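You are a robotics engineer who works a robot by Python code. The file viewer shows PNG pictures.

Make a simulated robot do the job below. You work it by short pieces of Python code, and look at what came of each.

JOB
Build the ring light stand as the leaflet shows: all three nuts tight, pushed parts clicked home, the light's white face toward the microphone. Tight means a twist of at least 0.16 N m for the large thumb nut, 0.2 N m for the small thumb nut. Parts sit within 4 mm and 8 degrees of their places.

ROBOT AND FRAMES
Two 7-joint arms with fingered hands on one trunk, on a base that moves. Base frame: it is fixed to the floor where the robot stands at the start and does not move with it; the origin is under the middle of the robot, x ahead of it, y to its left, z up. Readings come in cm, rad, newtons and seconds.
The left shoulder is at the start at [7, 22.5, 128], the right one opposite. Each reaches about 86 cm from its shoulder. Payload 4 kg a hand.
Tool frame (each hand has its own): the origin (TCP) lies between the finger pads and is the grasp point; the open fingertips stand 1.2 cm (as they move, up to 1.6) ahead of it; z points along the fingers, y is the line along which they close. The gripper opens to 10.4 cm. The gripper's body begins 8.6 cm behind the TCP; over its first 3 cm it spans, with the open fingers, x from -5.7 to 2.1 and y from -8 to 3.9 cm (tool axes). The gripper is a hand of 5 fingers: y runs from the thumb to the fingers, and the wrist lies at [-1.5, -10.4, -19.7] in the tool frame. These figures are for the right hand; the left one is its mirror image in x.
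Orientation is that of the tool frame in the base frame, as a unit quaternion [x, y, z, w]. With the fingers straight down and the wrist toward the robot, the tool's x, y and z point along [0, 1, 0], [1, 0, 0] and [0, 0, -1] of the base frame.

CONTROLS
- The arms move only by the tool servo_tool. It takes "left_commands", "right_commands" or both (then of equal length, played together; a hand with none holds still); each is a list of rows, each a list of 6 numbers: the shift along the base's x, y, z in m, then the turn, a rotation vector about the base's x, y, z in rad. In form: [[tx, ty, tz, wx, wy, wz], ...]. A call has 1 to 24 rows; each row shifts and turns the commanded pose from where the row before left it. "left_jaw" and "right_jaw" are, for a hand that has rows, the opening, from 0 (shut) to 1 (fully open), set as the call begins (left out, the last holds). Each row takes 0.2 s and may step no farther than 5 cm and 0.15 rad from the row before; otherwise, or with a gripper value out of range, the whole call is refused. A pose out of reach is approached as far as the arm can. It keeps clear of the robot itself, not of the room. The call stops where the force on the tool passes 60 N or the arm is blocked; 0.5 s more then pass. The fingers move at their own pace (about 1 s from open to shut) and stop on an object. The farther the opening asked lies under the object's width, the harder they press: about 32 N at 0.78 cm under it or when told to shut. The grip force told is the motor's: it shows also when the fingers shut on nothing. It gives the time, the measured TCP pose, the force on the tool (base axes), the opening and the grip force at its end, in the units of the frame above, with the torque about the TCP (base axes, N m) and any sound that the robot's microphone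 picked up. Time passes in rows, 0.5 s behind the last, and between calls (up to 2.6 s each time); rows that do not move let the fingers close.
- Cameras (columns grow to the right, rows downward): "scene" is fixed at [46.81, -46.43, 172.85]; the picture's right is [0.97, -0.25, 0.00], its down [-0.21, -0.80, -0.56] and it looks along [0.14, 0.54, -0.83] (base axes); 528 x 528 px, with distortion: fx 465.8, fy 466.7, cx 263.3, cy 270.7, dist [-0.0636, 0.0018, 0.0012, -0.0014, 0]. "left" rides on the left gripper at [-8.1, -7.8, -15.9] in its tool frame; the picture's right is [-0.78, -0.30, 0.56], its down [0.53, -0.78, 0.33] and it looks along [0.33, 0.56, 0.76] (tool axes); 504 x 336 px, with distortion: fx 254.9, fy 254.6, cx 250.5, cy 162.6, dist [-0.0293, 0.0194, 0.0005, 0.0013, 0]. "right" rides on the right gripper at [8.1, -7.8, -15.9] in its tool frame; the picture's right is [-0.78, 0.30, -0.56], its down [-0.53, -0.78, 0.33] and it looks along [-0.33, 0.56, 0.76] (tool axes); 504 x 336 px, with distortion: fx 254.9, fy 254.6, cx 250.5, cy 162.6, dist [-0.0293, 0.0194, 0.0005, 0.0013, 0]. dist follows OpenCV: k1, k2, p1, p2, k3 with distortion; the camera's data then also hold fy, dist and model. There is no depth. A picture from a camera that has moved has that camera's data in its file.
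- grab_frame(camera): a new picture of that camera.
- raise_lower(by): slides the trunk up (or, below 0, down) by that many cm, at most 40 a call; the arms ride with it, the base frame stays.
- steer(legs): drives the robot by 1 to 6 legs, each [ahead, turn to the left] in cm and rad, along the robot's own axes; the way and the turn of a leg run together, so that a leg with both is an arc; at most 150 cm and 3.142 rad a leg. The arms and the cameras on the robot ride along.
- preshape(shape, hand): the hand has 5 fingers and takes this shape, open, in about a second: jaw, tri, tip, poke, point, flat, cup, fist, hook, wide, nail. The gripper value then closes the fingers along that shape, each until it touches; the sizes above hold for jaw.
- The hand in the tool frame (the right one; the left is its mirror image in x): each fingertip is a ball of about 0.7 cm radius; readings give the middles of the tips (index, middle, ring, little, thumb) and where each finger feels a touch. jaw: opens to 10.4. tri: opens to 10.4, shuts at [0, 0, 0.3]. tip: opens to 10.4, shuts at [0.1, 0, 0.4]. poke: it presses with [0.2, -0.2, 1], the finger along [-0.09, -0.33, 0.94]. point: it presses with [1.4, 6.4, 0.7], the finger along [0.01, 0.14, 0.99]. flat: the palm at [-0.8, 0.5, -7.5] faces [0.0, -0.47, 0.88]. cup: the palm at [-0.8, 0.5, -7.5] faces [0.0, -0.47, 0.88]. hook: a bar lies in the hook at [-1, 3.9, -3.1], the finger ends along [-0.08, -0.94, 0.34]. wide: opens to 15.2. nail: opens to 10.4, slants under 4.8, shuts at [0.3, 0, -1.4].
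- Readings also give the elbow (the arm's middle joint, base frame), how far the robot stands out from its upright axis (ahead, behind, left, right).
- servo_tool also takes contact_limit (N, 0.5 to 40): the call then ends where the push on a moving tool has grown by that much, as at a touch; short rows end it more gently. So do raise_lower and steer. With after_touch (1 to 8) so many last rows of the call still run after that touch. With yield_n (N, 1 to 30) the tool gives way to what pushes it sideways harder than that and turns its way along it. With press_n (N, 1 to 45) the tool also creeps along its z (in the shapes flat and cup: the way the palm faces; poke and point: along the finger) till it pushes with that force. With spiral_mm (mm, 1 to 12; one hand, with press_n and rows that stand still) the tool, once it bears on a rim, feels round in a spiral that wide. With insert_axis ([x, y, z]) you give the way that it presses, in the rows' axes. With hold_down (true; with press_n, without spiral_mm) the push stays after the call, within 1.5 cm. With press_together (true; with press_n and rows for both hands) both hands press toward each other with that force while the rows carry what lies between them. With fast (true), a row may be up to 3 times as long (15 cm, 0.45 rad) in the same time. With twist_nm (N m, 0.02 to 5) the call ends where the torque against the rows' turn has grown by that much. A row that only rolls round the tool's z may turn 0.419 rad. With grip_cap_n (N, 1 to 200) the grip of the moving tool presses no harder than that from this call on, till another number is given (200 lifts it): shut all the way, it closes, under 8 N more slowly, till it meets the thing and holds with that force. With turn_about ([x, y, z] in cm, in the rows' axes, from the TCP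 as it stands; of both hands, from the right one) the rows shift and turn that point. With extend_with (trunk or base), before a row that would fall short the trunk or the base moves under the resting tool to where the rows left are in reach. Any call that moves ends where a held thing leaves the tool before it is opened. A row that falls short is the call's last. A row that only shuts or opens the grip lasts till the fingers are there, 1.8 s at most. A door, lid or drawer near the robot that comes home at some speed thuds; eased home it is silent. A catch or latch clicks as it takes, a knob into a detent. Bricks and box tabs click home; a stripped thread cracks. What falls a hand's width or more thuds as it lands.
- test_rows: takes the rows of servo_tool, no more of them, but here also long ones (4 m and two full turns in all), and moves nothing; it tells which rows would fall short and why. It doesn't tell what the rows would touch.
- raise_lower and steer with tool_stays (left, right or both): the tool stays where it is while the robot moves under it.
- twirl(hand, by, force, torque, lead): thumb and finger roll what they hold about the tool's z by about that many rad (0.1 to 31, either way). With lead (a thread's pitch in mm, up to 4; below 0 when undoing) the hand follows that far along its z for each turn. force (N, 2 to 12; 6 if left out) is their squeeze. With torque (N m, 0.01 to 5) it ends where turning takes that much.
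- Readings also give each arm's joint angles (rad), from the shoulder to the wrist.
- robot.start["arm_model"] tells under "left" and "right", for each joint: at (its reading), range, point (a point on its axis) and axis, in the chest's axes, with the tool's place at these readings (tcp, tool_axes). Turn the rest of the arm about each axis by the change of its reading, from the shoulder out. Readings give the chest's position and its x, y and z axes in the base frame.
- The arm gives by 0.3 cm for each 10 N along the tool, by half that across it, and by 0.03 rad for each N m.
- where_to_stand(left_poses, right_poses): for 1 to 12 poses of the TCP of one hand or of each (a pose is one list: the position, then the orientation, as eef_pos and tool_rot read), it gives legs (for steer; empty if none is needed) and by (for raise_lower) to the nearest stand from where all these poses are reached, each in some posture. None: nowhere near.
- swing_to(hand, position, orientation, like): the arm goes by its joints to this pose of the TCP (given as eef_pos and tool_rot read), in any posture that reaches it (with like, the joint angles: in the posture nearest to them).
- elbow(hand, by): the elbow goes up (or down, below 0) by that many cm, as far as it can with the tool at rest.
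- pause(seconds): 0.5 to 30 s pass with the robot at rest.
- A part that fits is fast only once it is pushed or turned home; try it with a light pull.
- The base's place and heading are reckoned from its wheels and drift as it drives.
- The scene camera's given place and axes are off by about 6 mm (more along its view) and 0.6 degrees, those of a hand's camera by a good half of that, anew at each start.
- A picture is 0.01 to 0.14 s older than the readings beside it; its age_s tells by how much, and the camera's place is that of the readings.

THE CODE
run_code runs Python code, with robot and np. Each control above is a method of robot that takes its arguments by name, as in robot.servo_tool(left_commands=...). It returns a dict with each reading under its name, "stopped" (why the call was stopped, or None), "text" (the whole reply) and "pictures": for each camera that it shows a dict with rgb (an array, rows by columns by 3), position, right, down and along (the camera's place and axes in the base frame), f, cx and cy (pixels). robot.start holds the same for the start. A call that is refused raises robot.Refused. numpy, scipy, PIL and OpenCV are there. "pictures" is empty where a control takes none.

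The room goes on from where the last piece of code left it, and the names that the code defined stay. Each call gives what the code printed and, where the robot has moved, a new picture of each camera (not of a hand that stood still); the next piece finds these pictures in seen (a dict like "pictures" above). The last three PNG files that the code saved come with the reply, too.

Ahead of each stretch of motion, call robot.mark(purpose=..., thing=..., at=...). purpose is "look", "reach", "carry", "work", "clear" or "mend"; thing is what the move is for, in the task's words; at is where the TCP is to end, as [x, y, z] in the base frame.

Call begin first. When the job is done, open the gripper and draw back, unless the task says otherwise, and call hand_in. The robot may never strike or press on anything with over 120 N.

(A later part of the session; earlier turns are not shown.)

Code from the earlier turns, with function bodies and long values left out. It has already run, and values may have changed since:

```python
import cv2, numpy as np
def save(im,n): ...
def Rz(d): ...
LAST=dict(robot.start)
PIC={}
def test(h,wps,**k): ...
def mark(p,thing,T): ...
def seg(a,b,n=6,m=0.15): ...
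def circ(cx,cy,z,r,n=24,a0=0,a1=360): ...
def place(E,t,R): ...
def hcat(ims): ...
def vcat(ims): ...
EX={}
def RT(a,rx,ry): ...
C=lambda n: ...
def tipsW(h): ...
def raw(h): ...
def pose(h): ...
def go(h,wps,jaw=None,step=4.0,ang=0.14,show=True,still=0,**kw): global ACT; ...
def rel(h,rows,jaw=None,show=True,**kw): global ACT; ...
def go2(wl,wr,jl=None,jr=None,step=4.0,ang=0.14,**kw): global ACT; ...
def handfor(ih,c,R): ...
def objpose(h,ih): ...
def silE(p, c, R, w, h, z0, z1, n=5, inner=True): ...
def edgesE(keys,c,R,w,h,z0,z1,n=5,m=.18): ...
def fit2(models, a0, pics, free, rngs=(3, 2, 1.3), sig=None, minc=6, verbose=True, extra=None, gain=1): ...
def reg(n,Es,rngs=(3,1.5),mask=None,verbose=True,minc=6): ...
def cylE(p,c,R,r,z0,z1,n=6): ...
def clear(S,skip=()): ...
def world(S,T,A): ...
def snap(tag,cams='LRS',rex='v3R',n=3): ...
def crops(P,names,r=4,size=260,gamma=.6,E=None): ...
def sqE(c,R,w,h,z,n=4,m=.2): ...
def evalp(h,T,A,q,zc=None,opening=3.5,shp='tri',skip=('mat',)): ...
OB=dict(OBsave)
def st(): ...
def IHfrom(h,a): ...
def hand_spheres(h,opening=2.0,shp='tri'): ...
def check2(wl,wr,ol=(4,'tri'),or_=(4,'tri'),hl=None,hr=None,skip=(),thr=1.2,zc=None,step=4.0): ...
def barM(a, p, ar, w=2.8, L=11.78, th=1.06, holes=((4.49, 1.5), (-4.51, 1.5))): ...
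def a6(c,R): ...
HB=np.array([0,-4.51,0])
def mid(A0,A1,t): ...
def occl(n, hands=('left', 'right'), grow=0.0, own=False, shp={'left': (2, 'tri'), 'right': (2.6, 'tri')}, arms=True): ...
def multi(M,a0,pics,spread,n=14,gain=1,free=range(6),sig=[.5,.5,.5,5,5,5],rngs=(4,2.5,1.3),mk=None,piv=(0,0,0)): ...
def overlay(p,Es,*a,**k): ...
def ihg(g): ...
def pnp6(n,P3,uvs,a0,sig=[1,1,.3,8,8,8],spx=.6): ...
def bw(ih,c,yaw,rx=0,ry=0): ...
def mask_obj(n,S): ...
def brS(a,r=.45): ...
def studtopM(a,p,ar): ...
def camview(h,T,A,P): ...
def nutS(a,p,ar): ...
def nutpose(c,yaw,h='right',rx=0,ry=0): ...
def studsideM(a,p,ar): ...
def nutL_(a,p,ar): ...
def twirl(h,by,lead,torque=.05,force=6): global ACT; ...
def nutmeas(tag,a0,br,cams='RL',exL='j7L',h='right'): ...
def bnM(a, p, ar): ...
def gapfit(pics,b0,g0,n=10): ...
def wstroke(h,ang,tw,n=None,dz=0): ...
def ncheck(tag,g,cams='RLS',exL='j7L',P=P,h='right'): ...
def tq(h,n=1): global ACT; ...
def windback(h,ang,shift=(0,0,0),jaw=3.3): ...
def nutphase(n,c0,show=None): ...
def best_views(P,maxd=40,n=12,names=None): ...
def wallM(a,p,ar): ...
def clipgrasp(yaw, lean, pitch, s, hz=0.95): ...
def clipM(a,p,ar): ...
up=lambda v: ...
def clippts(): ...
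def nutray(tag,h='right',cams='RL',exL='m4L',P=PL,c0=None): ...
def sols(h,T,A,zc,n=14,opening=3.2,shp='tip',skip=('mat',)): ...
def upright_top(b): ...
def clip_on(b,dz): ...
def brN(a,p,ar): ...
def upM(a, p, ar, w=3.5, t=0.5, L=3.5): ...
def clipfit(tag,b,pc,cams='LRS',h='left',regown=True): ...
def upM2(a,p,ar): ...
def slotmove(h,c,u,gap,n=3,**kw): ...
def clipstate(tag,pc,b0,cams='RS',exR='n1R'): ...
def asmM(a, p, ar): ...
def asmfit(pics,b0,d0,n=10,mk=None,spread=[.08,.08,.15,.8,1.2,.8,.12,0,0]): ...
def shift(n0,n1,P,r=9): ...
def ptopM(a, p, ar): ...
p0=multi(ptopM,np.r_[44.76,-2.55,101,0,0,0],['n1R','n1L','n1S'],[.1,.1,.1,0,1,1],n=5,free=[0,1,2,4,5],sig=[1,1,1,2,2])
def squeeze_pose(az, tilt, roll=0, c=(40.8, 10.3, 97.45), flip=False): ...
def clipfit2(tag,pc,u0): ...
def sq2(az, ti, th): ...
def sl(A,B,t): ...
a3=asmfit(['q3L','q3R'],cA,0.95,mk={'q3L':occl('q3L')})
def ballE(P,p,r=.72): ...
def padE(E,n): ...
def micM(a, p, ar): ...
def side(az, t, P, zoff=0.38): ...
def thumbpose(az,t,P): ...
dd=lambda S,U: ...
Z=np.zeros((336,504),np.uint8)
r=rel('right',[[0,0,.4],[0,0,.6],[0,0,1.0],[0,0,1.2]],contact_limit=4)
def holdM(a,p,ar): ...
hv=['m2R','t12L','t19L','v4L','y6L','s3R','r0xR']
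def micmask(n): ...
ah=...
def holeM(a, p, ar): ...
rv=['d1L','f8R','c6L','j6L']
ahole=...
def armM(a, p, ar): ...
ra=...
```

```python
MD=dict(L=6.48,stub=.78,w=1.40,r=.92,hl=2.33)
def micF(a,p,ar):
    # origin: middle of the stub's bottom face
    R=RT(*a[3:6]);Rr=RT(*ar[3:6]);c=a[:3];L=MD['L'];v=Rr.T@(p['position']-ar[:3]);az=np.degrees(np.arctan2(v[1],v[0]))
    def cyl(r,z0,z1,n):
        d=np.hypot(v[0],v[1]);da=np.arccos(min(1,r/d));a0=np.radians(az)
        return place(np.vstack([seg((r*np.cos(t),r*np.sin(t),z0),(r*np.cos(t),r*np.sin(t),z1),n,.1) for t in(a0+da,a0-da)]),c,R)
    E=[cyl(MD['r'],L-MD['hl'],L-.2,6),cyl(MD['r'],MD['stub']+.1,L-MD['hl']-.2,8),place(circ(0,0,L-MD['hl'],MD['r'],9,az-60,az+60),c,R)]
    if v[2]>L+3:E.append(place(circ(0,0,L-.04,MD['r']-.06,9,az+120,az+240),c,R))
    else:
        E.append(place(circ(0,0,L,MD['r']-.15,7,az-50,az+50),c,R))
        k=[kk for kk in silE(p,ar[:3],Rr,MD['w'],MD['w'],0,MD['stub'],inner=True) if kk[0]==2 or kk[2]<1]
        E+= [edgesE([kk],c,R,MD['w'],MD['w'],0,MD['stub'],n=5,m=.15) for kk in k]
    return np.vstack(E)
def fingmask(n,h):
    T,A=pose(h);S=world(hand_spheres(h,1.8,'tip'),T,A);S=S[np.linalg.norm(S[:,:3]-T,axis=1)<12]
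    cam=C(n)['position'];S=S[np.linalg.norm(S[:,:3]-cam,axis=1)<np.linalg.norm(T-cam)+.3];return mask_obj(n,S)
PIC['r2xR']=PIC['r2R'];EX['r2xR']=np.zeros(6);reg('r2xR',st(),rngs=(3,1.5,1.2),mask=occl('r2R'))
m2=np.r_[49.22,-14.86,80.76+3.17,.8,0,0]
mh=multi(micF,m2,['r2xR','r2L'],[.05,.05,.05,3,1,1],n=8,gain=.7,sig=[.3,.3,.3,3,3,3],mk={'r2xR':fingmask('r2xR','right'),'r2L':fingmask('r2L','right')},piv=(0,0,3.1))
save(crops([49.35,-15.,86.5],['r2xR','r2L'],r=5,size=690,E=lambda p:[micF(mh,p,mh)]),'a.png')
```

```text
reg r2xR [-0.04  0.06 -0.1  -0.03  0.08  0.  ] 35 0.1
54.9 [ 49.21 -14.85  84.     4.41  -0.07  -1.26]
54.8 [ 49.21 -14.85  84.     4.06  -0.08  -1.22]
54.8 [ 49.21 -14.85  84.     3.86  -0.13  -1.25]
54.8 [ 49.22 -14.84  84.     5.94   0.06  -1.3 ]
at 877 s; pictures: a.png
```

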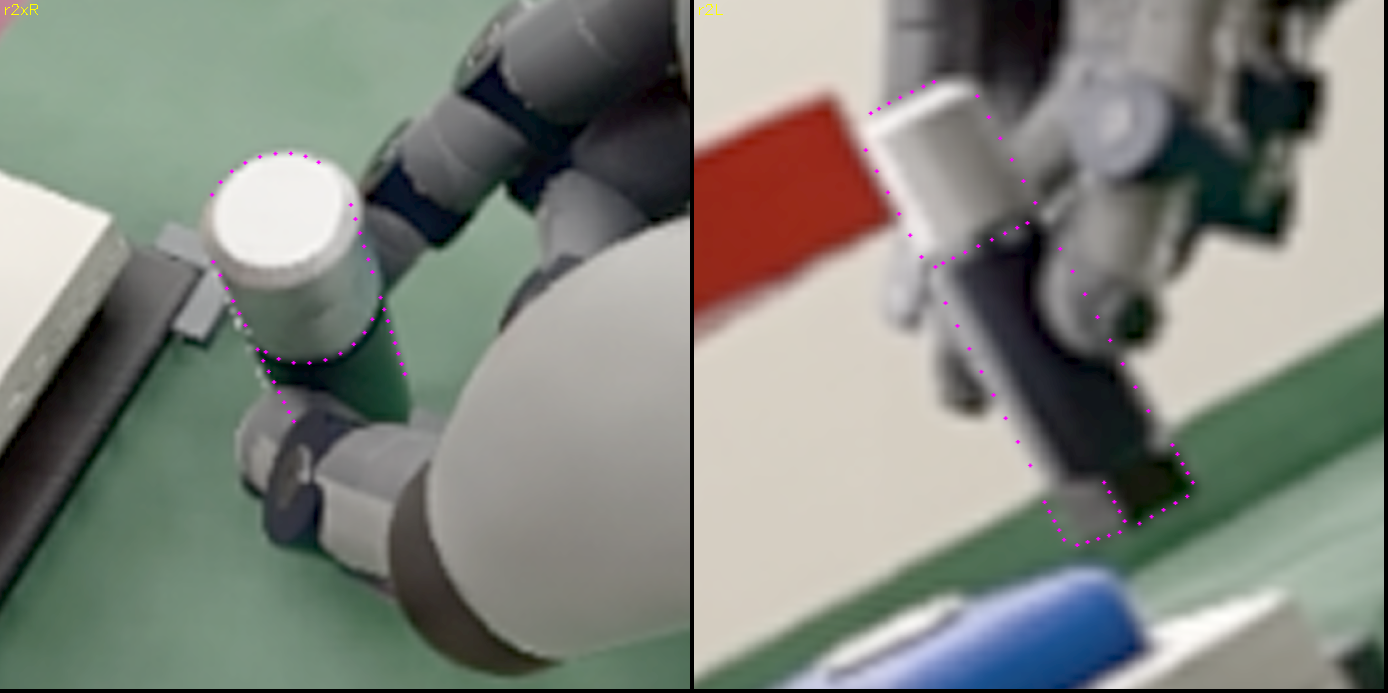

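```python
mh[3]=2.5;ihM=IHfrom('right',mh)
Tt,At=handfor(ihM,[35.7,-2.74,89.18+.55],RT(1.2,0,0));TR,AR=pose('right');TL,AL=pose('left')
heldM=np.array([[*(ihM[0]+ihM[1]@[0,0,z]),.95] for z in np.arange(.9,5.7,.6)])
wr=[(np.array([44,-16.3,88]),AR),(np.array([37,-15.5,91]),At),(np.array([35.2,-9,93.8]),At),(Tt+[0,-1.2,.5],At,2.0),(Tt,At,1.0)]
dth=np.array([37.2,-2.3,86.85])-tipsW('left')[4];print(dth,Tt)
wl=[(TL+[dth[0]*.6,dth[1]*.6,.3],AL),(TL+dth,AL)]
OB.pop('mic',None)
q=check2(wl,wr,(9.3,'tip'),(1.8,'tip'),None,heldM,thr=2.0,step=2.0)
test('left',wl);r=test('right',wr)
```

```text
[ 2.43 -2.41  0.86] [35.86 -3.1  92.97]
n 16 between (np.float64(0.8), 15)
  left err 0.00 q [-0.26 -0.06 -0.19  1.23  2.43 -1.17 -2.6 ] elbow [  1.  20. 105.]
  right err 0.00 q [ 0.87  0.85 -1.91  2.01  2.66  0.5  -0.63] elbow [ 25. -46. 122.]
     ('left', 'redarm') (-0.1, 15, [0.0, -5.6, -1.0])
     ('right', 'redarm') (0.4, 15, [-1.4, -0.1, 1.9])
     ('right', 'pinkRT') (0.3, 8, [0.1, 3.1, -8.0])
     ('right', 'brB') (-1.2, 9, [0.5, 2.2, -8.7])
     ('right', 'brBu') (0.1, 8, [0.5, 2.2, -8.7])
     ('right', 'brBl') (-1.2, 9, [0.5, 2.2, -8.7])
every row is in reach
left fingertips at the last pose, as now bent (base frame): [[54.7, 9.6, 97.8], [49.7, 13.3, 93.1], [49.8, 15.1, 92.9], [49.7, 16.5, 93.0], [52.7, 10.7, 86.9]]
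every row is in reach
right fingertips at the last pose, as now bent (base frame): [[52.9, 10.3, 92.8], [54.0, 5.2, 96.7], [54.5, 3.6, 95.9], [55.1, 2.6, 95.4], [50.4, 8.9, 92.9]]
at 877 s; pictures: scene
```

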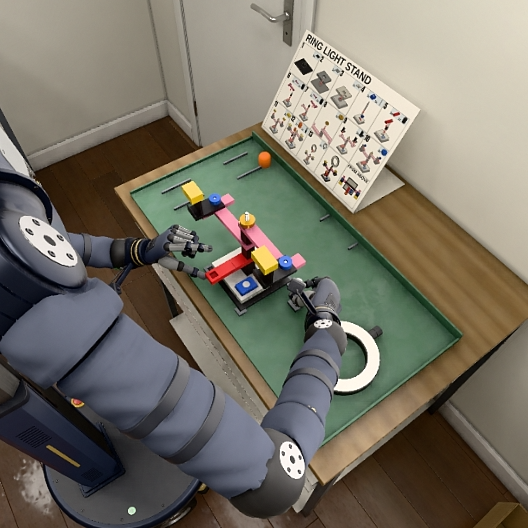

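```python
wr=[(np.array([42,-16.3,87.5]),AR),(np.array([34.3,-15.5,88.6]),At),(np.array([32.8,-10,92.3]),At),(np.array([34.3,-5.3,93.7]),At,2.0),(Tt,At,1.0)]
for tgt in([37.2,-2.3,86.6],[37.6,-2.1,86.6],[37.9,-2.2,86.6]):
    dth=np.array(tgt)-tipsW('left')[4]
    wl=[(TL+[dth[0]*.6,dth[1]*.6,.2],AL),(TL+dth,AL)]
    q=check2(wl,wr,(9.3,'tip'),(1.8,'tip'),None,heldM,thr=2.0,step=2.0)
    HL=hand_spheres('left',9.3,'tip');S=world(HL,*wl[-1]);HRm=np.vstack([hand_spheres('right',1.8,'tip'),heldM]);U=world(HRm,Tt,At)
    D=np.linalg.norm(S[:,None,:3]-U[None,:,:3],axis=2)-S[:,None,3]-U[None,:,3];i,j=np.unravel_index(D.argmin(),D.shape);print(D.min(),HL[i],HRm[j])
r=test('right',wr)
```

```text
n 18 between (np.float64(0.7), 17)
  left err 0.00 q [-0.26 -0.06 -0.19  1.22  2.43 -1.18 -2.61] elbow [  1.  20. 105.]
  right err 0.00 q [ 0.76  0.87 -1.78  2.01  2.75  0.46 -0.78] elbow [ 23. -46. 120.]
     ('left', 'redarm') (0.2, 17, [0.0, -5.7, -1.6])
     ('right', 'redarm') (0.4, 17, [-1.4, -0.1, 1.9])
     ('right', 'pinkRT') (1.3, 16, [-4.0, 2.2, -8.7])
     ('right', 'brB') (0.4, 14, [-2.5, 2.2, -8.7])
     ('right', 'brBu') (1.5, 15, [-2.5, 2.2, -8.7])
     ('right', 'brBl') (0.4, 14, [-2.5, 2.2, -8.7])
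0.7273424088782393 [-0.1   5.2   0.35  0.72] [ 0.1   3.49 -3.4   0.85]
n 18 between (np.float64(0.6), 17)
  left err 0.00 q [-0.25 -0.05 -0.19  1.21  2.43 -1.18 -2.6 ] elbow [  1.  20. 105.]
  right err 0.00 q [ 0.76  0.87 -1.78  2.01  2.75  0.46 -0.78] elbow [ 23. -46. 120.]
     ('left', 'redarm') (0.2, 17, [0.0, -5.6, -1.0])
     ('left', 'brAl') (1.9, 17, [4.0, 2.2, -8.7])
     ('right', 'redarm') (0.4, 17, [-1.4, -0.1, 1.9])
     ('right', 'pinkRT') (1.3, 16, [-4.0, 2.2, -8.7])
     ('right', 'brB') (0.4, 14, [-2.5, 2.2, -8.7])
     ('right', 'brBu') (1.5, 15, [-2.5, 2.2, -8.7])
     ('right', 'brBl') (0.4, 14, [-2.5, 2.2, -8.7])
0.6409644563976088 [-0.1   5.2   0.35  0.72] [ 0.1   3.49 -3.4   0.85]
n 18 between (np.float64(0.5), 17)
  left err 0.00 q [-0.24 -0.06 -0.19  1.2   2.43 -1.18 -2.6 ] elbow [  1.  20. 105.]
  right err 0.00 q [ 0.76  0.87 -1.78  2.01  2.75  0.46 -0.78] elbow [ 23. -46. 120.]
     ('left', 'redarm') (0.2, 17, [0.0, -5.6, -1.0])
     ('left', 'brA') (1.9, 17, [4.0, 2.2, -8.7])
     ('left', 'brAl') (1.8, 17, [4.0, 2.2, -8.7])
     ('right', 'redarm') (0.4, 17, [-1.4, -0.1, 1.9])
     ('right', 'pinkRT') (1.3, 16, [-4.0, 2.2, -8.7])
     ('right', 'brB') (0.4, 14, [-2.5, 2.2, -8.7])
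     ('right', 'brBu') (1.5, 15, [-2.5, 2.2, -8.7])
     ('right', 'brBl') (0.4, 14, [-2.5, 2.2, -8.7])
0.5148159537099465 [-0.1   5.2   0.35  0.72] [ 0.1   3.49 -3.4   0.85]
every row is in reach
right fingertips at the last pose, as now bent (base frame): [[52.9, 10.4, 92.8], [54.0, 5.2, 96.7], [54.5, 3.6, 95.9], [55.1, 2.6, 95.4], [50.4, 8.9, 92.9]]
at 877 s; pictures: scene
```

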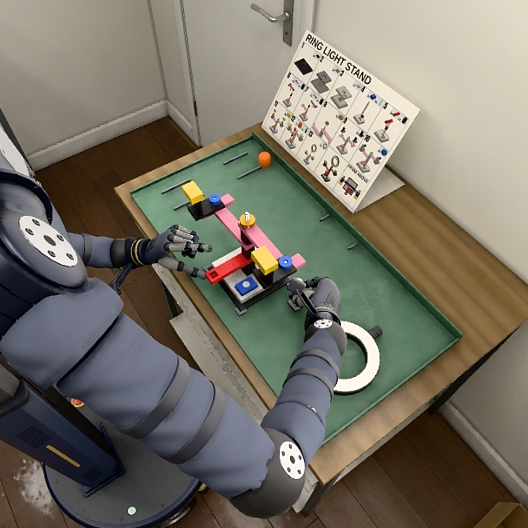

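```python
wr=[(np.array([42,-16.3,87.5]),AR),(np.array([34.0,-15.3,88.6]),At),(np.array([32.0,-10,91.8]),At),(np.array([32.8,-4.2,93.3]),At,2.0),(Tt+[-1,0,.2],At,1.5),(Tt,At,1.0)]
TLs=np.array([37.3,-2.2,86.55])-AL@[0,-6,.2]
wl=[(TL+(TLs-TL)*[.5,.5,.6],AL),(TLs,AL)]
q=check2(wl,wr,(10.4,'tip'),(1.8,'tip'),None,heldM,thr=2.0,step=2.0)
```

```text
n 21 between (np.float64(0.8), 18)
  left err 0.00 q [-0.25 -0.06 -0.19  1.23  2.43 -1.17 -2.6 ] elbow [  1.  20. 105.]
  right err 0.00 q [ 0.74  0.87 -1.76  2.01  2.76  0.46 -0.81] elbow [ 22. -47. 120.]
     ('left', 'redarm') (0.3, 20, [0.0, -6.1, -1.6])
     ('right', 'redarm') (0.4, 20, [-1.4, -0.1, 1.9])
     ('right', 'pinkRT') (1.5, 20, [-4.0, 2.2, -8.7])
     ('right', 'brB') (0.6, 20, [-2.3, 0.3, -10.0])
     ('right', 'brBu') (1.9, 20, [-3.8, 0.3, -10.0])
     ('right', 'brBl') (0.7, 20, [-2.3, 0.3, -10.0])
at 877 s; pictures: none, as the robot has not moved
```

```python
HL=hand_spheres('left',10.4,'tip');HRm=np.vstack([hand_spheres('right',1.8,'tip'),heldM])
for az,t,P in((-48,12,(37.3,-2.2,86.55)),(-48,7,(37.3,-2.2,86.55)),(-48,4,(37.3,-2.2,86.55)),(-42,4,(37.0,-2.2,86.55)),(-42,7,(37.0,-2.1,86.55))):
    A=squeeze_pose(az,t)[1];T=np.array(P)-A@[0,-6,.2];S=world(HL,T,A);o=[]
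    for Tx in(Tt+[-1,0,.2],Tt,Tt-[0,0,1.3]):
        U=world(HRm,Tx,At);D=np.linalg.norm(S[:,None,:3]-U[None,:,:3],axis=2)-S[:,None,3]-U[None,:,3];i,j=np.unravel_index(D.argmin(),D.shape);o.append((round(D.min(),1),HL[i,:3].round(1).tolist(),HRm[j,:3].round(1).tolist()))
    print(az,t,o,sorted([(round(v[0],1),k) for k,v in clear(S).items()])[:3],evalp('left',T,A,LAST['left_joint angles'],137.3,10.4,'tip',('redarm',))[1:5])
```

```text
-48 12 [(np.float64(0.6), [-0.1, 5.8, 0.4], [0.1, 3.4, -4.9]), (np.float64(0.9), [-0.1, 5.8, 0.4], [0.1, 3.4, -4.9]), (np.float64(1.3), [0.0, -6.0, -1.0], [-1.4, -0.1, 1.9])] [(0.3, 'redarm'), (2.2, 'brAl'), (2.2, 'cover')] (1.3356931909445635e-06, np.float64(0.3428615391015619), (2.2, 'cover'), (3.3, 'mat'))
-48 7 [(np.float64(1.4), [-0.1, 5.8, 0.4], [0.1, 3.4, -4.9]), (np.float64(1.5), [1.1, 1.6, -3.4], [1.6, -0.1, -1.0]), (np.float64(1.4), [0.0, -6.0, -0.4], [-1.4, -0.1, 1.9])] [(0.5, 'redarm'), (1.9, 'mat'), (2.2, 'cover')] (7.780379387897376e-06, np.float64(0.32863101939797906), (1.9, 'mat'), (2.1, 'mat'))
-48 4 [(np.float64(1.8), [-0.1, 5.8, 0.4], [0.1, 3.5, -3.4]), (np.float64(1.7), [1.1, 1.6, -3.4], [1.2, -0.1, -0.6]), (np.float64(1.4), [0.0, -6.0, -0.4], [-1.4, -0.1, 1.9])] [(0.5, 'redarm'), (1.3, 'mat'), (2.2, 'cover')] (1.337772488595671e-05, np.float64(0.3205362486045034), (1.3, 'mat'), (1.5, 'mat'))
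-42 4 [(np.float64(1.6), [1.1, 1.6, -3.4], [1.2, -0.1, -0.6]), (np.float64(1.6), [1.1, 1.6, -3.4], [1.2, -0.1, -0.6]), (np.float64(1.3), [0.0, -6.0, -0.4], [-1.4, -0.1, 1.9])] [(0.5, 'redarm'), (2.4, 'cover'), (2.7, 'mat')] (1.2521802640272205e-05, np.float64(0.24553353268299682), (2.4, 'cover'), (3.2, 'mat'))
-42 7 [(np.float64(1.6), [1.1, 1.6, -3.4], [1.2, -0.1, -0.6]), (np.float64(1.4), [1.1, 1.6, -3.4], [1.6, -0.1, -1.0]), (np.float64(1.3), [0.0, -6.0, -0.4], [-1.4, -0.1, 1.9])] [(0.4, 'redarm'), (2.4, 'cover'), (3.1, 'remote')] (7.266927925168438e-06, np.float64(0.27354412426283803), (2.4, 'cover'), (3.7, 'mat'))
at 877 s; pictures: none, as the robot has not moved
```

```python
ALs=squeeze_pose(-45,7)[1];TLs=np.array([37.1,-2.15,86.55])-ALs@[0,-6,.2]
wl=[(TL+(TLs-TL)*[.4,.4,.6],mid(AL,ALs,.6)),(TLs,ALs)]
q=check2(wl,wr[:4],(10.4,'tip'),(1.8,'tip'),None,heldM,thr=1.5,step=2.0)
mark('carry','microphone',Tt)
r=go2(wl,wr[:4],jl=1.0,step=2.5)
if not r['stopped']:r=go('right',wr[4:],contact_limit=3)
snap('r3','LR',rex=None,n=6);EX['r3R']=np.zeros(6);EX['r3L']=np.zeros(6)
print(Tt,tipsW('left')[[0,4]])
save(crops([35.7,-2.74,91],['r3R','r3L'],r=5.5,size=690),'a.png')
```

```text
n 17 between (np.float64(2.4), 16)
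  left err 0.00 q [-0.25 -0.1  -0.16  1.14  2.48 -1.29 -2.69] elbow [  1.  19. 105.]
  right err 0.00 q [ 0.67  0.93 -1.75  2.08  2.68  0.49 -0.79] elbow [ 20. -48. 120.]
     ('left', 'redarm') (0.5, 16, [0.0, -6.0, -1.0])
t 880.1 stopped: None | chest z 137.34
  left [37.48 -2.44 92.53] y [ 0.09 -0.09  0.99] z [ 0.7  -0.7  -0.12] F [ 0.03 -0.22  0.5 ] M [-0.01 -0.01  0.02] w 9.36 g 0.2 
    q [-0.24 -0.02 -0.26  1.15  2.61 -1.25 -2.75]
  right [32.79 -4.17 93.29] y [ 0.99  0.15 -0.02] z [-0.12  0.7  -0.7 ] F [-0.31  0.32  0.3 ] M [-0.   -0.01  0.03] w 1.75 g 9.2 
    q [ 0.69  0.92 -1.77  2.08  2.68  0.49 -0.78]
  > right_touch: [[0.09, 1.01, 0.27], -, -, -, [0.14, -1.05, 0.28]]
  > left joints allow a turn about the tool's z of: [0.873, -0.524]
  > right joints allow a turn about the tool's z of: [0.175, -0.349]
t 882.0 stopped: None | chest z 137.38
  right [35.86 -3.07 92.99] y [ 0.99  0.15 -0.02] z [-0.12  0.7  -0.7 ] F [-0.62  0.33 -0.6 ] M [0.01 0.02 0.02] w 1.75 g 8.9 
    q [ 0.8   0.86 -1.83  2.01  2.72  0.47 -0.73]
  > right_touch: [[0.05, 0.92, 0.3], -, -, -, [0.13, -1.0, 0.34]]
  > right joints allow a turn about the tool's z of: [0.175, -0.349]
[35.86 -3.1  92.97] [[38.16 -2.95 98.36]
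 [37.12 -2.05 86.66]]
at 884 s; pictures: scene, right, left, a.png
```

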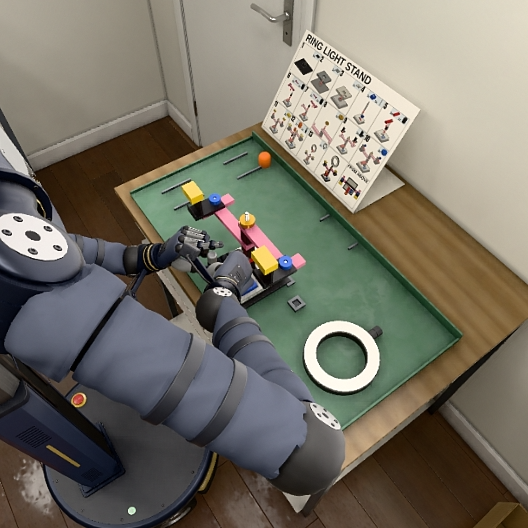

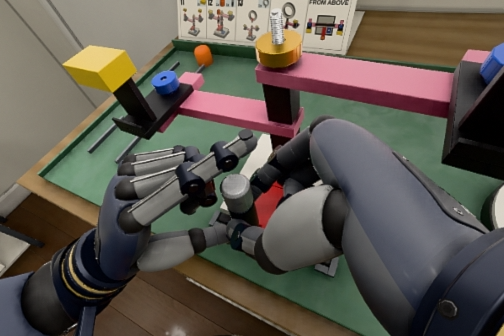

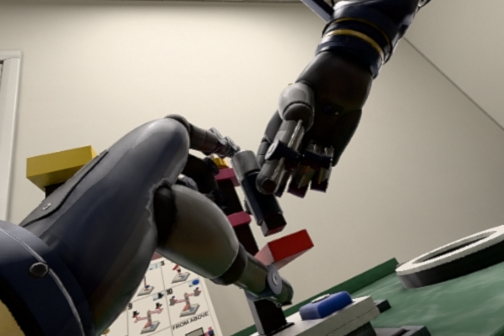

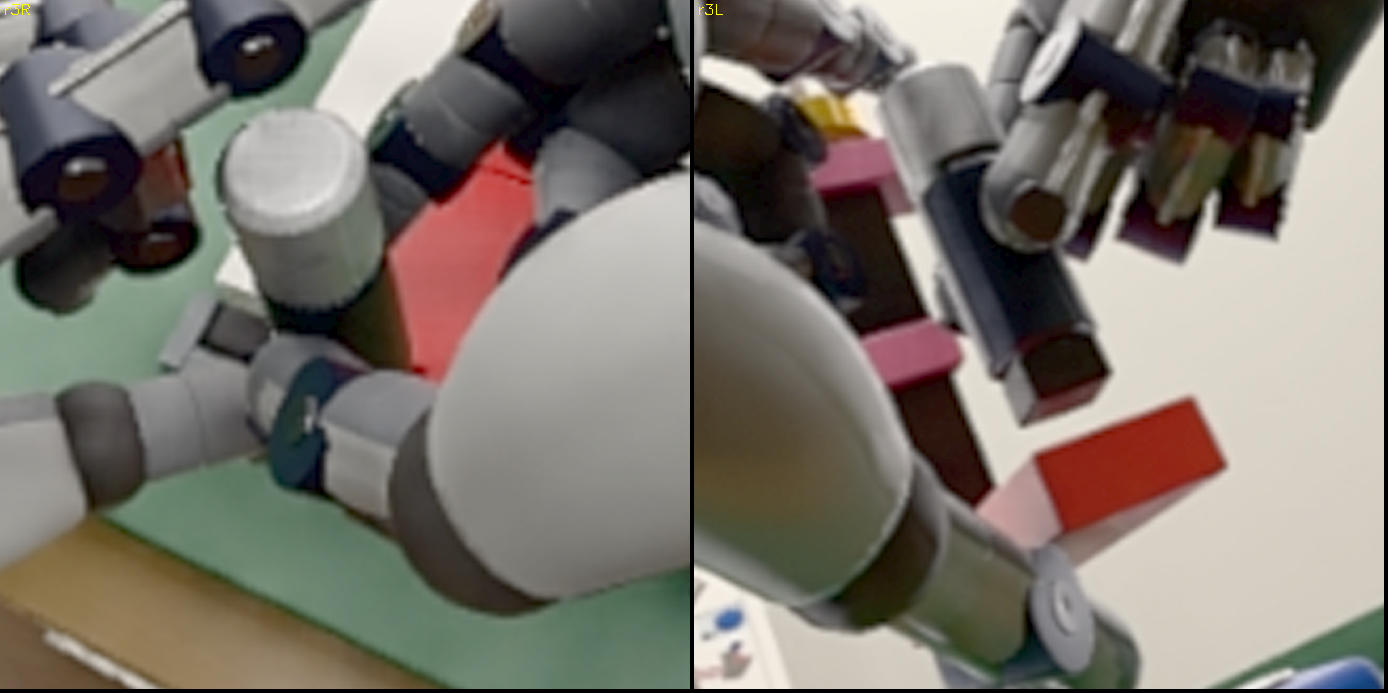

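```python
def handmask(n,h,op,shp='tip',P=None):
    S=world(hand_spheres(h,op,shp),*pose(h));cam=C(n)['position'];p=C(n)
    S=S[((S[:,:3]-cam)@p['along'])>S[:,3]+1]
    if P is not None:S=S[np.linalg.norm(S[:,:3]-cam,axis=1)<np.linalg.norm(np.array(P)-cam)+.3]
    return mask_obj(n,S)
mRm=(occl('r3R')|handmask('r3R','left',10.4)).astype(np.uint8);mLm=(occl('r3L')|handmask('r3L','right',1.8)).astype(np.uint8)
micS=np.array([[35.7,-2.74,z,1.0] for z in np.arange(90,96,.6)])
reg('r3R',st()+[ptopM(p0,C('r3R'),p0)]*2+[brN(a3[:6],C('r3R'),a3[:6])],rngs=(3,1.5,1.2),mask=mRm|mask_obj('r3R',micS))
reg('r3L',st()+[armM(ra,C('r3L'),ra)]*2,rngs=(3,1.5,1.2),mask=mLm)
pm=a6(*objpose('right',ihM));print(pm)
mh=multi(micF,pm,['r3R','r3L'],[.05,.05,.05,3,1,1],n=8,gain=.7,sig=[.3,.3,.3,4,3,3],mk={'r3R':fingmask('r3R','right'),'r3L':fingmask('r3L','right')},piv=(0,0,3.1))
rb=multi(armM,ra,['r3L'],[.0,.05,.05,.5,.5,.3],n=5,sig=[.03,.3,.3,1,1,1],mk={'r3L':mLm})
print('hole-stub',rb[:3]-mh[:3],rb[3:]-mh[3:])
save(vcat([crops([35.7,-2.74,91],['r3R','r3L'],r=5.5,size=690,E=lambda p:[micF(mh,p,mh),armM(rb,p,rb)]),overlay(C('r3R'),st()+[ptopM(p0,C('r3R'),p0),brN(a3[:6],C('r3R'),a3[:6])],2.5)]),'a.png')
```

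```text
reg r3R [ 0.05 -0.07  0.15 -0.19  0.21  0.29] 194 0.3
reg r3L [-0.18  0.02 -0.06  0.05  0.15  0.01] 110 0.17
[35.7  -2.71 89.75  1.24  0.    0.02]
32.6 [35.8  -2.88 89.99 -2.19 -2.28  1.18]
32.5 [35.79 -2.88 89.99 -2.16 -2.08  1.1 ]
32.5 [35.79 -2.87 90.   -2.2  -2.14  1.28]
31.6 [35.79 -2.87 90.   -2.27 -2.11  1.34]
14.9 [35.7  -2.74 89.17  1.26  0.02 -0.18]
14.8 [35.7  -2.73 89.17  1.71 -0.31 -0.12]
14.8 [35.7  -2.73 89.17  1.58 -0.34 -0.09]
14.8 [35.7  -2.74 89.17  1.4  -0.33 -0.13]
hole-stub [-0.1   0.14 -0.82] [ 3.45  2.3  -1.37]
at 884 s; pictures: a.png
```

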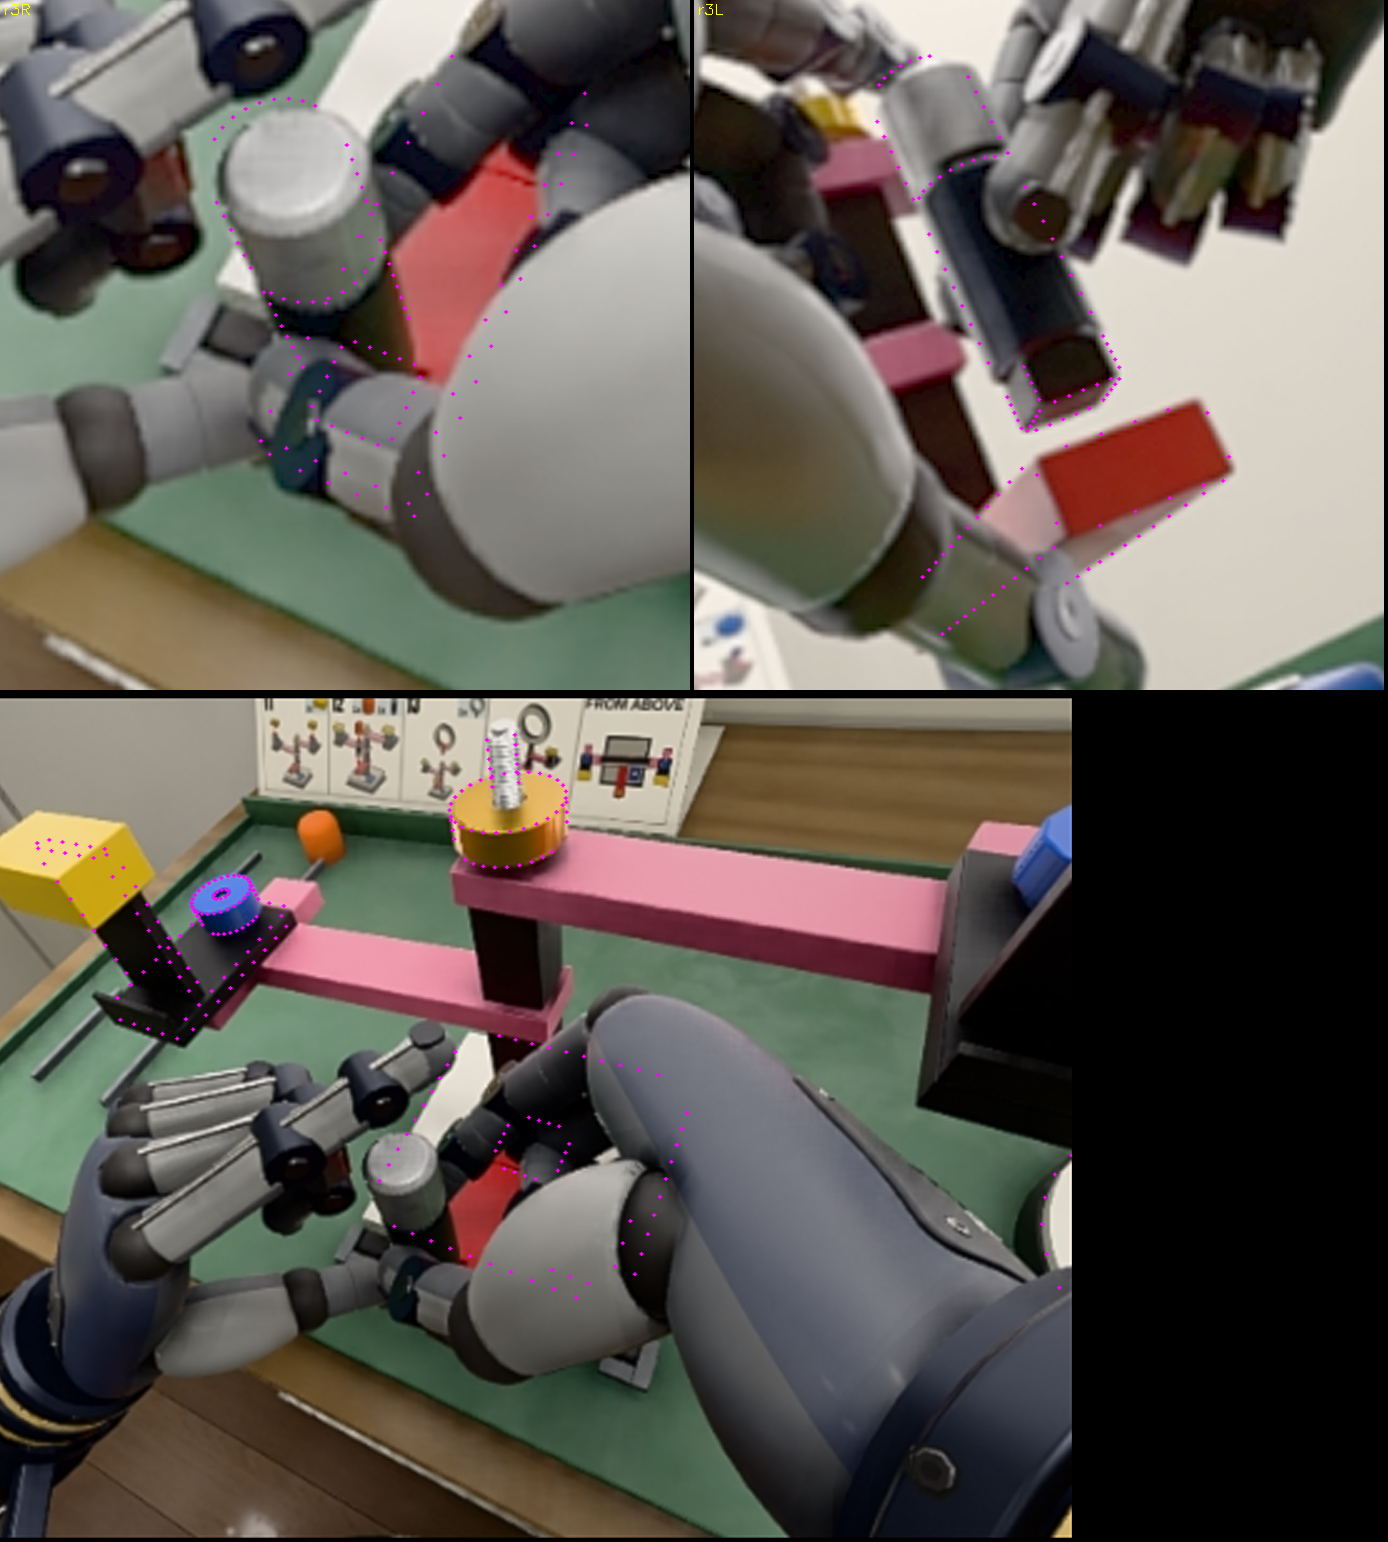

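```python
exL=EX['r3L'].copy();exR=EX['r3R'].copy()
snap('r3','LR',rex=None,n=12);EX['r3L']=exL;EX['r3R']=exR
def stubM(a,p,ar):
    R=RT(*a[3:6]);Rr=RT(*ar[3:6]);w=a[6];k=[kk for kk in silE(p,ar[:3],Rr,w,w,0,.62,inner=True) if kk[0]==2 or kk[2]<1]
    v=Rr.T@(p['position']-ar[:3]);d=np.hypot(v[0],v[1]);r=a[7];da=np.arccos(r/d);a0=np.arctan2(v[1],v[0])
    cy=lambda z0,z1,n:place(np.vstack([seg((r*np.cos(t),r*np.sin(t),z0),(r*np.cos(t),r*np.sin(t),z1),n,.05) for t in(a0+da,a0-da)]),a[:3],R)
    return np.vstack([edgesE([kk],a[:3],R,w,w,0,.62,n=6,m=.15) for kk in k]+[cy(1.1,2.3,6),cy(4.4,6.1,6)])
for x0 in(35.7,):
  for yw in(-4,0,4):
    s=fit2(stubM,[x0,-2.85,89.95,yw,-1,0,1.38,.9],['r3L'],[1,2,3,4,6,7],rngs=(2.5,1.5,1.0),sig=[.3,.3,8,3,.2,.1],gain=.6,minc=3,extra={'r3L':Z})
def endM(a,p,ar):
    R=RT(*a[3:6]);w=a[6]/2;t=a[7];x=-1.4
    return place(np.vstack([seg((x,-w,0),(x,w,0),10,.08),seg((x,-w,-t),(x,w,-t),10,.08),seg((x,-w,0),(x,-w,-t),5,.15),seg((x,w,0),(x,w,-t),5,.15),seg((x,w,0),(2,w,0),6,.1),seg((x,-w,-t),(6,-w,-t),10,.05)]),a[:3],R)
e_=fit2(endM,np.r_[rb[:6],2.8,1.12],['r3L'],[1,2,3,4,6,7],rngs=(2.5,1.5,1.0),sig=[.3,.3,2,2,.2,.1],gain=.6,minc=3,extra={'r3L':Z})
save(hcat([crops([35.2,-2.74,89.8],['r3L'],r=2.6,size=690,gamma=.45,E=lambda p:[stubM(s,p,s),endM(e_,p,e_)]),crops([35.2,-2.74,89.8],['r3L'],r=2.6,size=690,gamma=.45)]),'a.png')
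```

```text
fit [35.7  -2.79 89.96 -0.83 -1.69  0.    1.3   0.94] n [60] med [0.14]
fit [35.7  -2.79 89.96 -0.8  -1.69  0.    1.3   0.94] n [60] med [0.15]
fit [35.7  -2.79 89.96 -0.81 -1.73  0.    1.3   0.94] n [59] med [0.14]
fit [35.7  -2.74 89.17  1.91 -0.48 -0.18  2.72  1.13] n [46] med [0.06]
at 889 s; pictures: a.png
```

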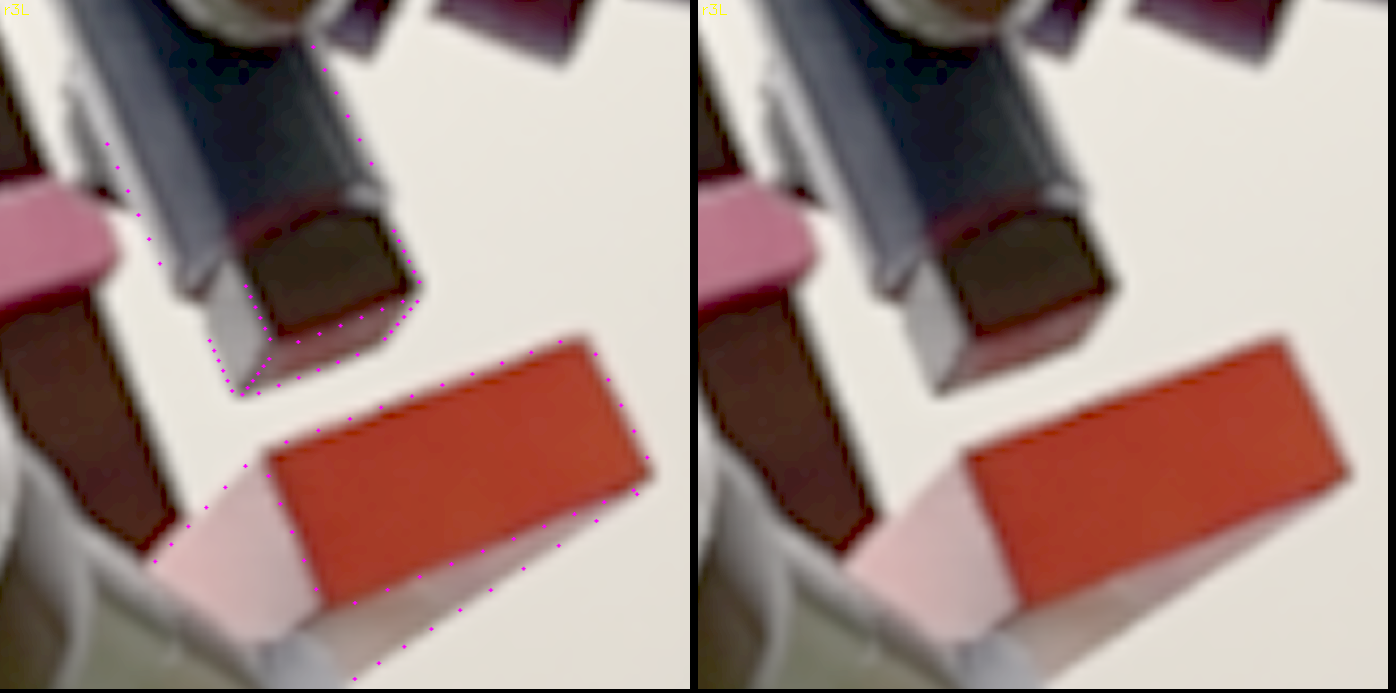

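```python
def headM(a,p,ar):
    R=RT(*a[3:6]);v=RT(*ar[3:6]).T@(p['position']-ar[:3]);az=np.degrees(np.arctan2(v[1],v[0]));L=MD['L'];c=a[:3]
    return np.vstack([cylE(p,c,R,.93,L-2.3,L-.25,7),place(circ(0,0,L-2.36,.93,9,az-60,az+60),c,R),place(circ(0,0,L-.1,.9,12,az+105,az+255),c,R),cylE(p,c,R,.92,1.5,3.6,4)[4:]])
def redEdge(p):
    R=RT(*rb[3:6]);return place(np.vstack([seg((2.2,1.4,0),(3.6,1.4,0),5,.05)]),rb[:3],R)
for nm,Es in(('pole+brA',[ptopM(p0,C('r3R'),p0)]*2+[brN(a3[:6],C('r3R'),a3[:6])]+st()),('pole',[ptopM(p0,C('r3R'),p0)]*2+st())):
    EX['r3R']=np.zeros(6);reg('r3R',Es,rngs=(3,1.5,1.2),mask=mRm|mask_obj('r3R',micS))
    for rx in(-1.5,0):
        h_=fit2(headM,[35.7,-2.75,89.96,0,rx,0],['r3R'],[0,1],rngs=(3,2,1.2),sig=[.5,.5],gain=.7,minc=3,extra={'r3R':Z})
EX['r3R']=np.zeros(6);h0=fit2(headM,[35.7,-2.75,89.75,0,0,0],['r3R'],[0,1],rngs=(3,2,1.2),sig=[.5,.5],gain=.7,minc=3,extra={'r3R':Z})
h1=fit2(headM,[35.7,-2.75,89.96,0,-1,0],['r3R'],[0,1,2,4,5],rngs=(3,2,1.2),sig=[.5,.5,.1,2,2],gain=.7,minc=3,extra={'r3R':Z})
print(pose('right')[0],raw('right')[0])
save(crops([35.7,-2.74,93],['r3R'],r=4.5,size=900,E=lambda p:[headM(h0,p,h0),armM(rb,p,rb)]),'a.png')
```

```text
reg r3R [ 0.05 -0.06  0.15 -0.19  0.21  0.29] 194 0.29
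fit [35.79 -2.95 89.96  0.   -1.5   0.  ] n [34] med [0.38]
fit [35.79 -2.82 89.96  0.    0.    0.  ] n [35] med [0.34]
reg r3R [ 0.06  0.    0.03  0.09  0.05 -0.  ] 111 0.29
fit [35.85 -2.88 89.96  0.   -1.5   0.  ] n [32] med [0.49]
fit [35.86 -2.75 89.96  0.    0.    0.  ] n [37] med [0.41]
fit [35.86 -2.68 89.75  0.    0.    0.  ] n [35] med [0.33]
fit [35.78 -2.66 90.01  0.    1.56 -0.21] n [35] med [0.3]
[35.86 -3.07 92.99] [35.85 -2.98 93.04]
at 889 s; pictures: a.png
```

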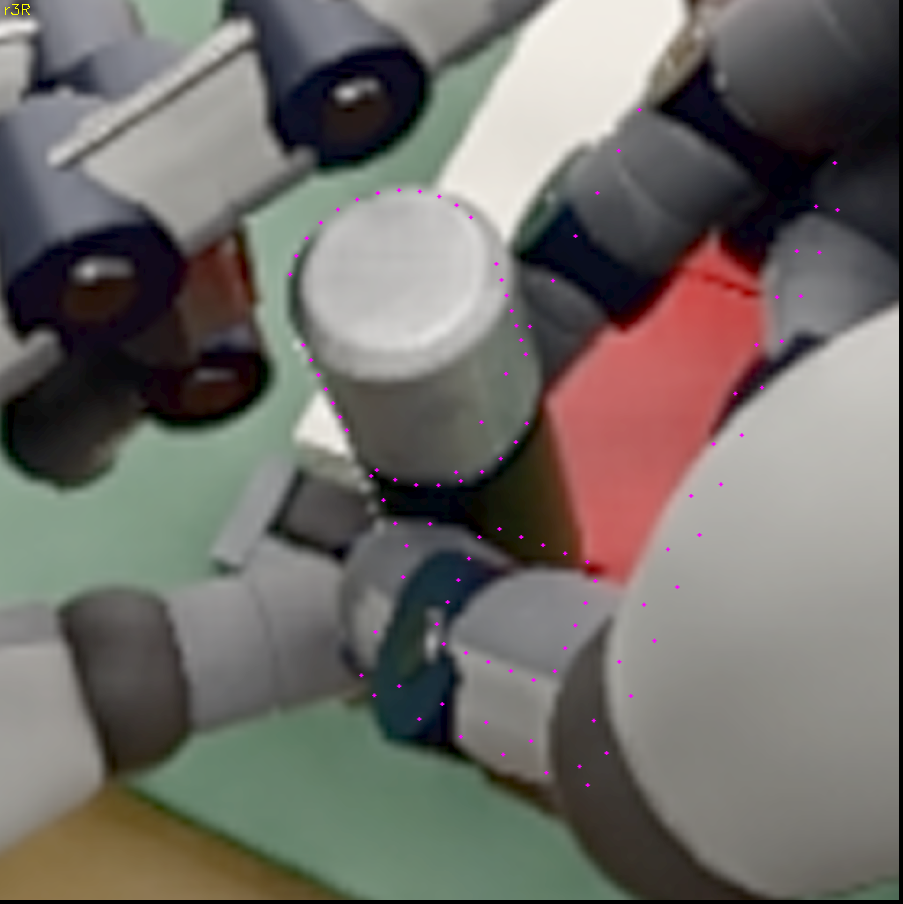

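```python
mark('work','red arm',pose('left')[0]+[0,0,.65])
r=rel('left',[[0,0,.15]]*6,contact_limit=1.2)
exL=EX['r3L'].copy()
snap('r4','L',rex=None,n=8);EX['r4L']=exL.copy()
mLm=(occl('r4L')|handmask('r4L','right',1.8)).astype(np.uint8)
reg('r4L',st()+[stubM(s,C('r4L'),s)]*2,rngs=(3,1.5,1.2),mask=occl('r4L',hands=()))
e4=fit2(endM,e_,['r4L'],[1,2,3,4],rngs=(4,2.5,1.5,1.0),sig=[.3,.5,2,2],gain=.6,minc=3,extra={'r4L':Z})
s4=fit2(stubM,s,['r4L'],[1,2,3,4],rngs=(2.5,1.5,1.0),sig=[.3,.3,8,3],gain=.6,minc=3,extra={'r4L':Z})
print(tipsW('left')[4])
save(crops([35.7,-2.74,89],['r4L'],r=3.6,size=690,gamma=.45,E=lambda p:[stubM(s4,p,s4),endM(e4,p,e4)]),'a.png')
```

```text
t 890.4 stopped: stopped in row 5 (left hand): the force on the tool changed by as much as was asked; the commanded pose now lies on the row's line, as far along as the tool got | chest z 137.38
  left [37.43 -2.3  93.05] y [ 0.09 -0.09  0.99] z [ 0.7  -0.7  -0.12] F [ 0.94 -0.34 -0.5 ] M [-0.   -0.01  0.02] w 9.28 g 0.1 
    q [-0.25 -0.02 -0.26  1.17  2.6  -1.23 -2.74]
  > left_touch: [-, -, -, -, [-0.26, -4.98, -1.02]]
  > right_touch: [[-0.04, 1.03, 0.41], -, -, -, [0.09, -1.02, 0.28]]
  > left joints allow a turn about the tool's z of: [0.873, -0.524]
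  > stopped in row 5 (left hand): the force on the tool changed by as much as was asked; the commanded pose now lies on the row's line, as far along as the tool got
reg r4L [-0.05 -0.06 -0.03  0.11  0.1   0.06] 179 0.28
fit [35.7  -2.79 89.24  1.95 -0.31 -0.18  2.72  1.13] n [45] med [0.08]
fit [35.7  -2.78 89.97 -1.18 -1.78  0.    1.3   0.94] n [56] med [0.12]
[36.89 -1.91 87.11]
at 892 s; pictures: scene, left, a.png
```

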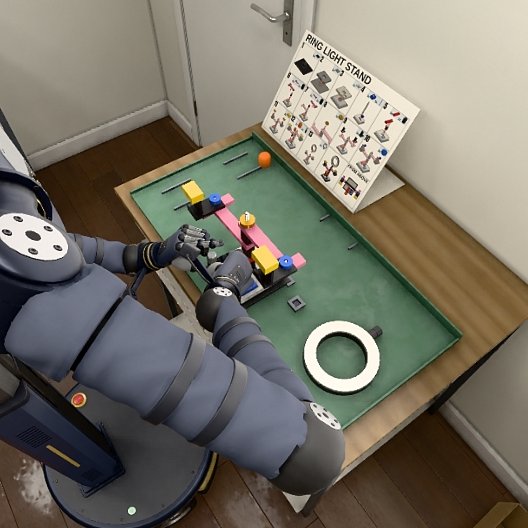

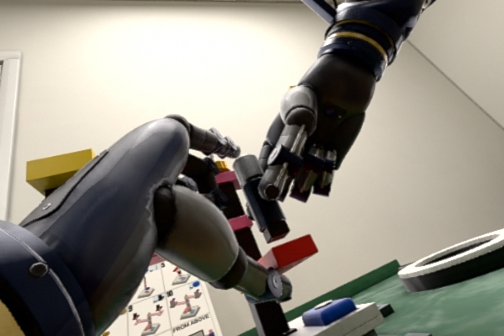

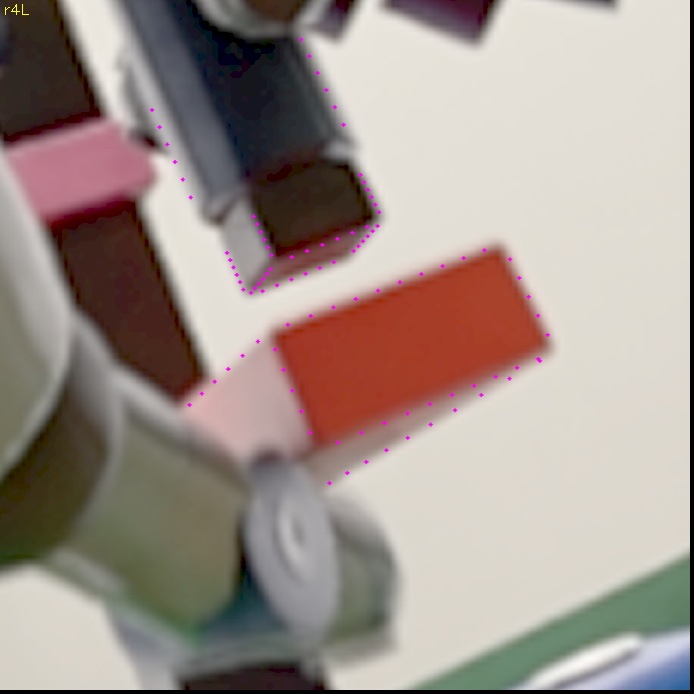

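```python
stub=np.array([35.77,-2.81,89.97]);T=pose('right')[0]
mark('carry','microphone',T+[-.06,.02,-1.4])
w=np.radians([1.0,0,2.7]);d=np.array([-.06,.02,-.5])
r=rel('right',[[*(d/2),*(w/2)]]*2,turn_about=stub-T,contact_limit=2.5)
def micmeas(tag,s0,e0):
    snap(tag,'LR',rex=None,n=8);EX[tag+'L']=EX['r4L'].copy();EX[tag+'R']=np.zeros(6)
    e=fit2(endM,e0,[tag+'L'],[1,2,3,4],rngs=(4,2.5,1.5,1.0),sig=[.3,.5,2,2],gain=.6,minc=3,extra={tag+'L':Z})
    armS=np.array([[e[0]-1.0,e[1]+y,e[2]-.5,.55] for y in np.linspace(-1,1,9)])
    s=fit2(stubM,s0,[tag+'L'],[1,2,3,4],rngs=(2.5,1.5,1.0),sig=[.3,.3,8,3],gain=.6,minc=3,extra={tag+'L':mask_obj(tag+'L',armS)})
    reg(tag+'R',[ptopM(p0,C(tag+'R'),p0)]*2+[brN(a3[:6],C(tag+'R'),a3[:6])]+st(),rngs=(3,1.5,1.2),mask=(occl(tag+'R')|handmask(tag+'R','left',10.4)|mask_obj(tag+'R',micS)).astype(np.uint8))
    h=fit2(headM,[35.75,s[1],s[2],0,0,0],[tag+'R'],[0,1],rngs=(3,2,1.2),sig=[.5,.5],gain=.7,minc=3,extra={tag+'R':Z})
    save(hcat([crops([35.7,-2.74,90],[tag+'L'],r=3.6,size=690,gamma=.45,E=lambda p:[stubM(s,p,s),endM(e,p,e)]),crops([35.7,-2.74,92],[tag+'R'],r=4.5,size=690,E=lambda p:[headM(h,p,h)])]),'a.png');return s,e,h
s5,e5,h5=micmeas('r5',s4+[0,0,-.5,2.7,1,0,0,0],e4)
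```

```text
t 892.6 stopped: None | chest z 137.31
  right [35.81 -3.04 92.53] y [ 0.98  0.2  -0.02] z [-0.16  0.7  -0.69] F [-0.21  0.29 -0.5 ] M [ 0.    0.01 -0.01] w 1.59 g 8.9 
    q [ 0.83  0.85 -1.86  1.97  2.65  0.4  -0.66]
  > left_touch: [-, -, -, -, [-0.19, -4.98, -0.96]]
  > right_touch: [[0.0, 0.93, 0.35], -, -, -, [0.13, -1.02, 0.32]]
  > right joints allow a turn about the tool's z of: [0.175, -0.349]
fit [35.7  -2.79 89.3   2.07 -0.05 -0.18  2.72  1.13] n [40] med [0.14]
fit [35.7  -2.81 89.49  1.38 -0.69  0.    1.3   0.94] n [43] med [0.07]
reg r5R [ 0.06 -0.13  0.16 -0.52  0.27  0.44] 190 0.43
fit [35.7  -2.99 89.49  0.    0.    0.  ] n [34] med [0.34]
at 895 s; pictures: scene, right, a.png
```

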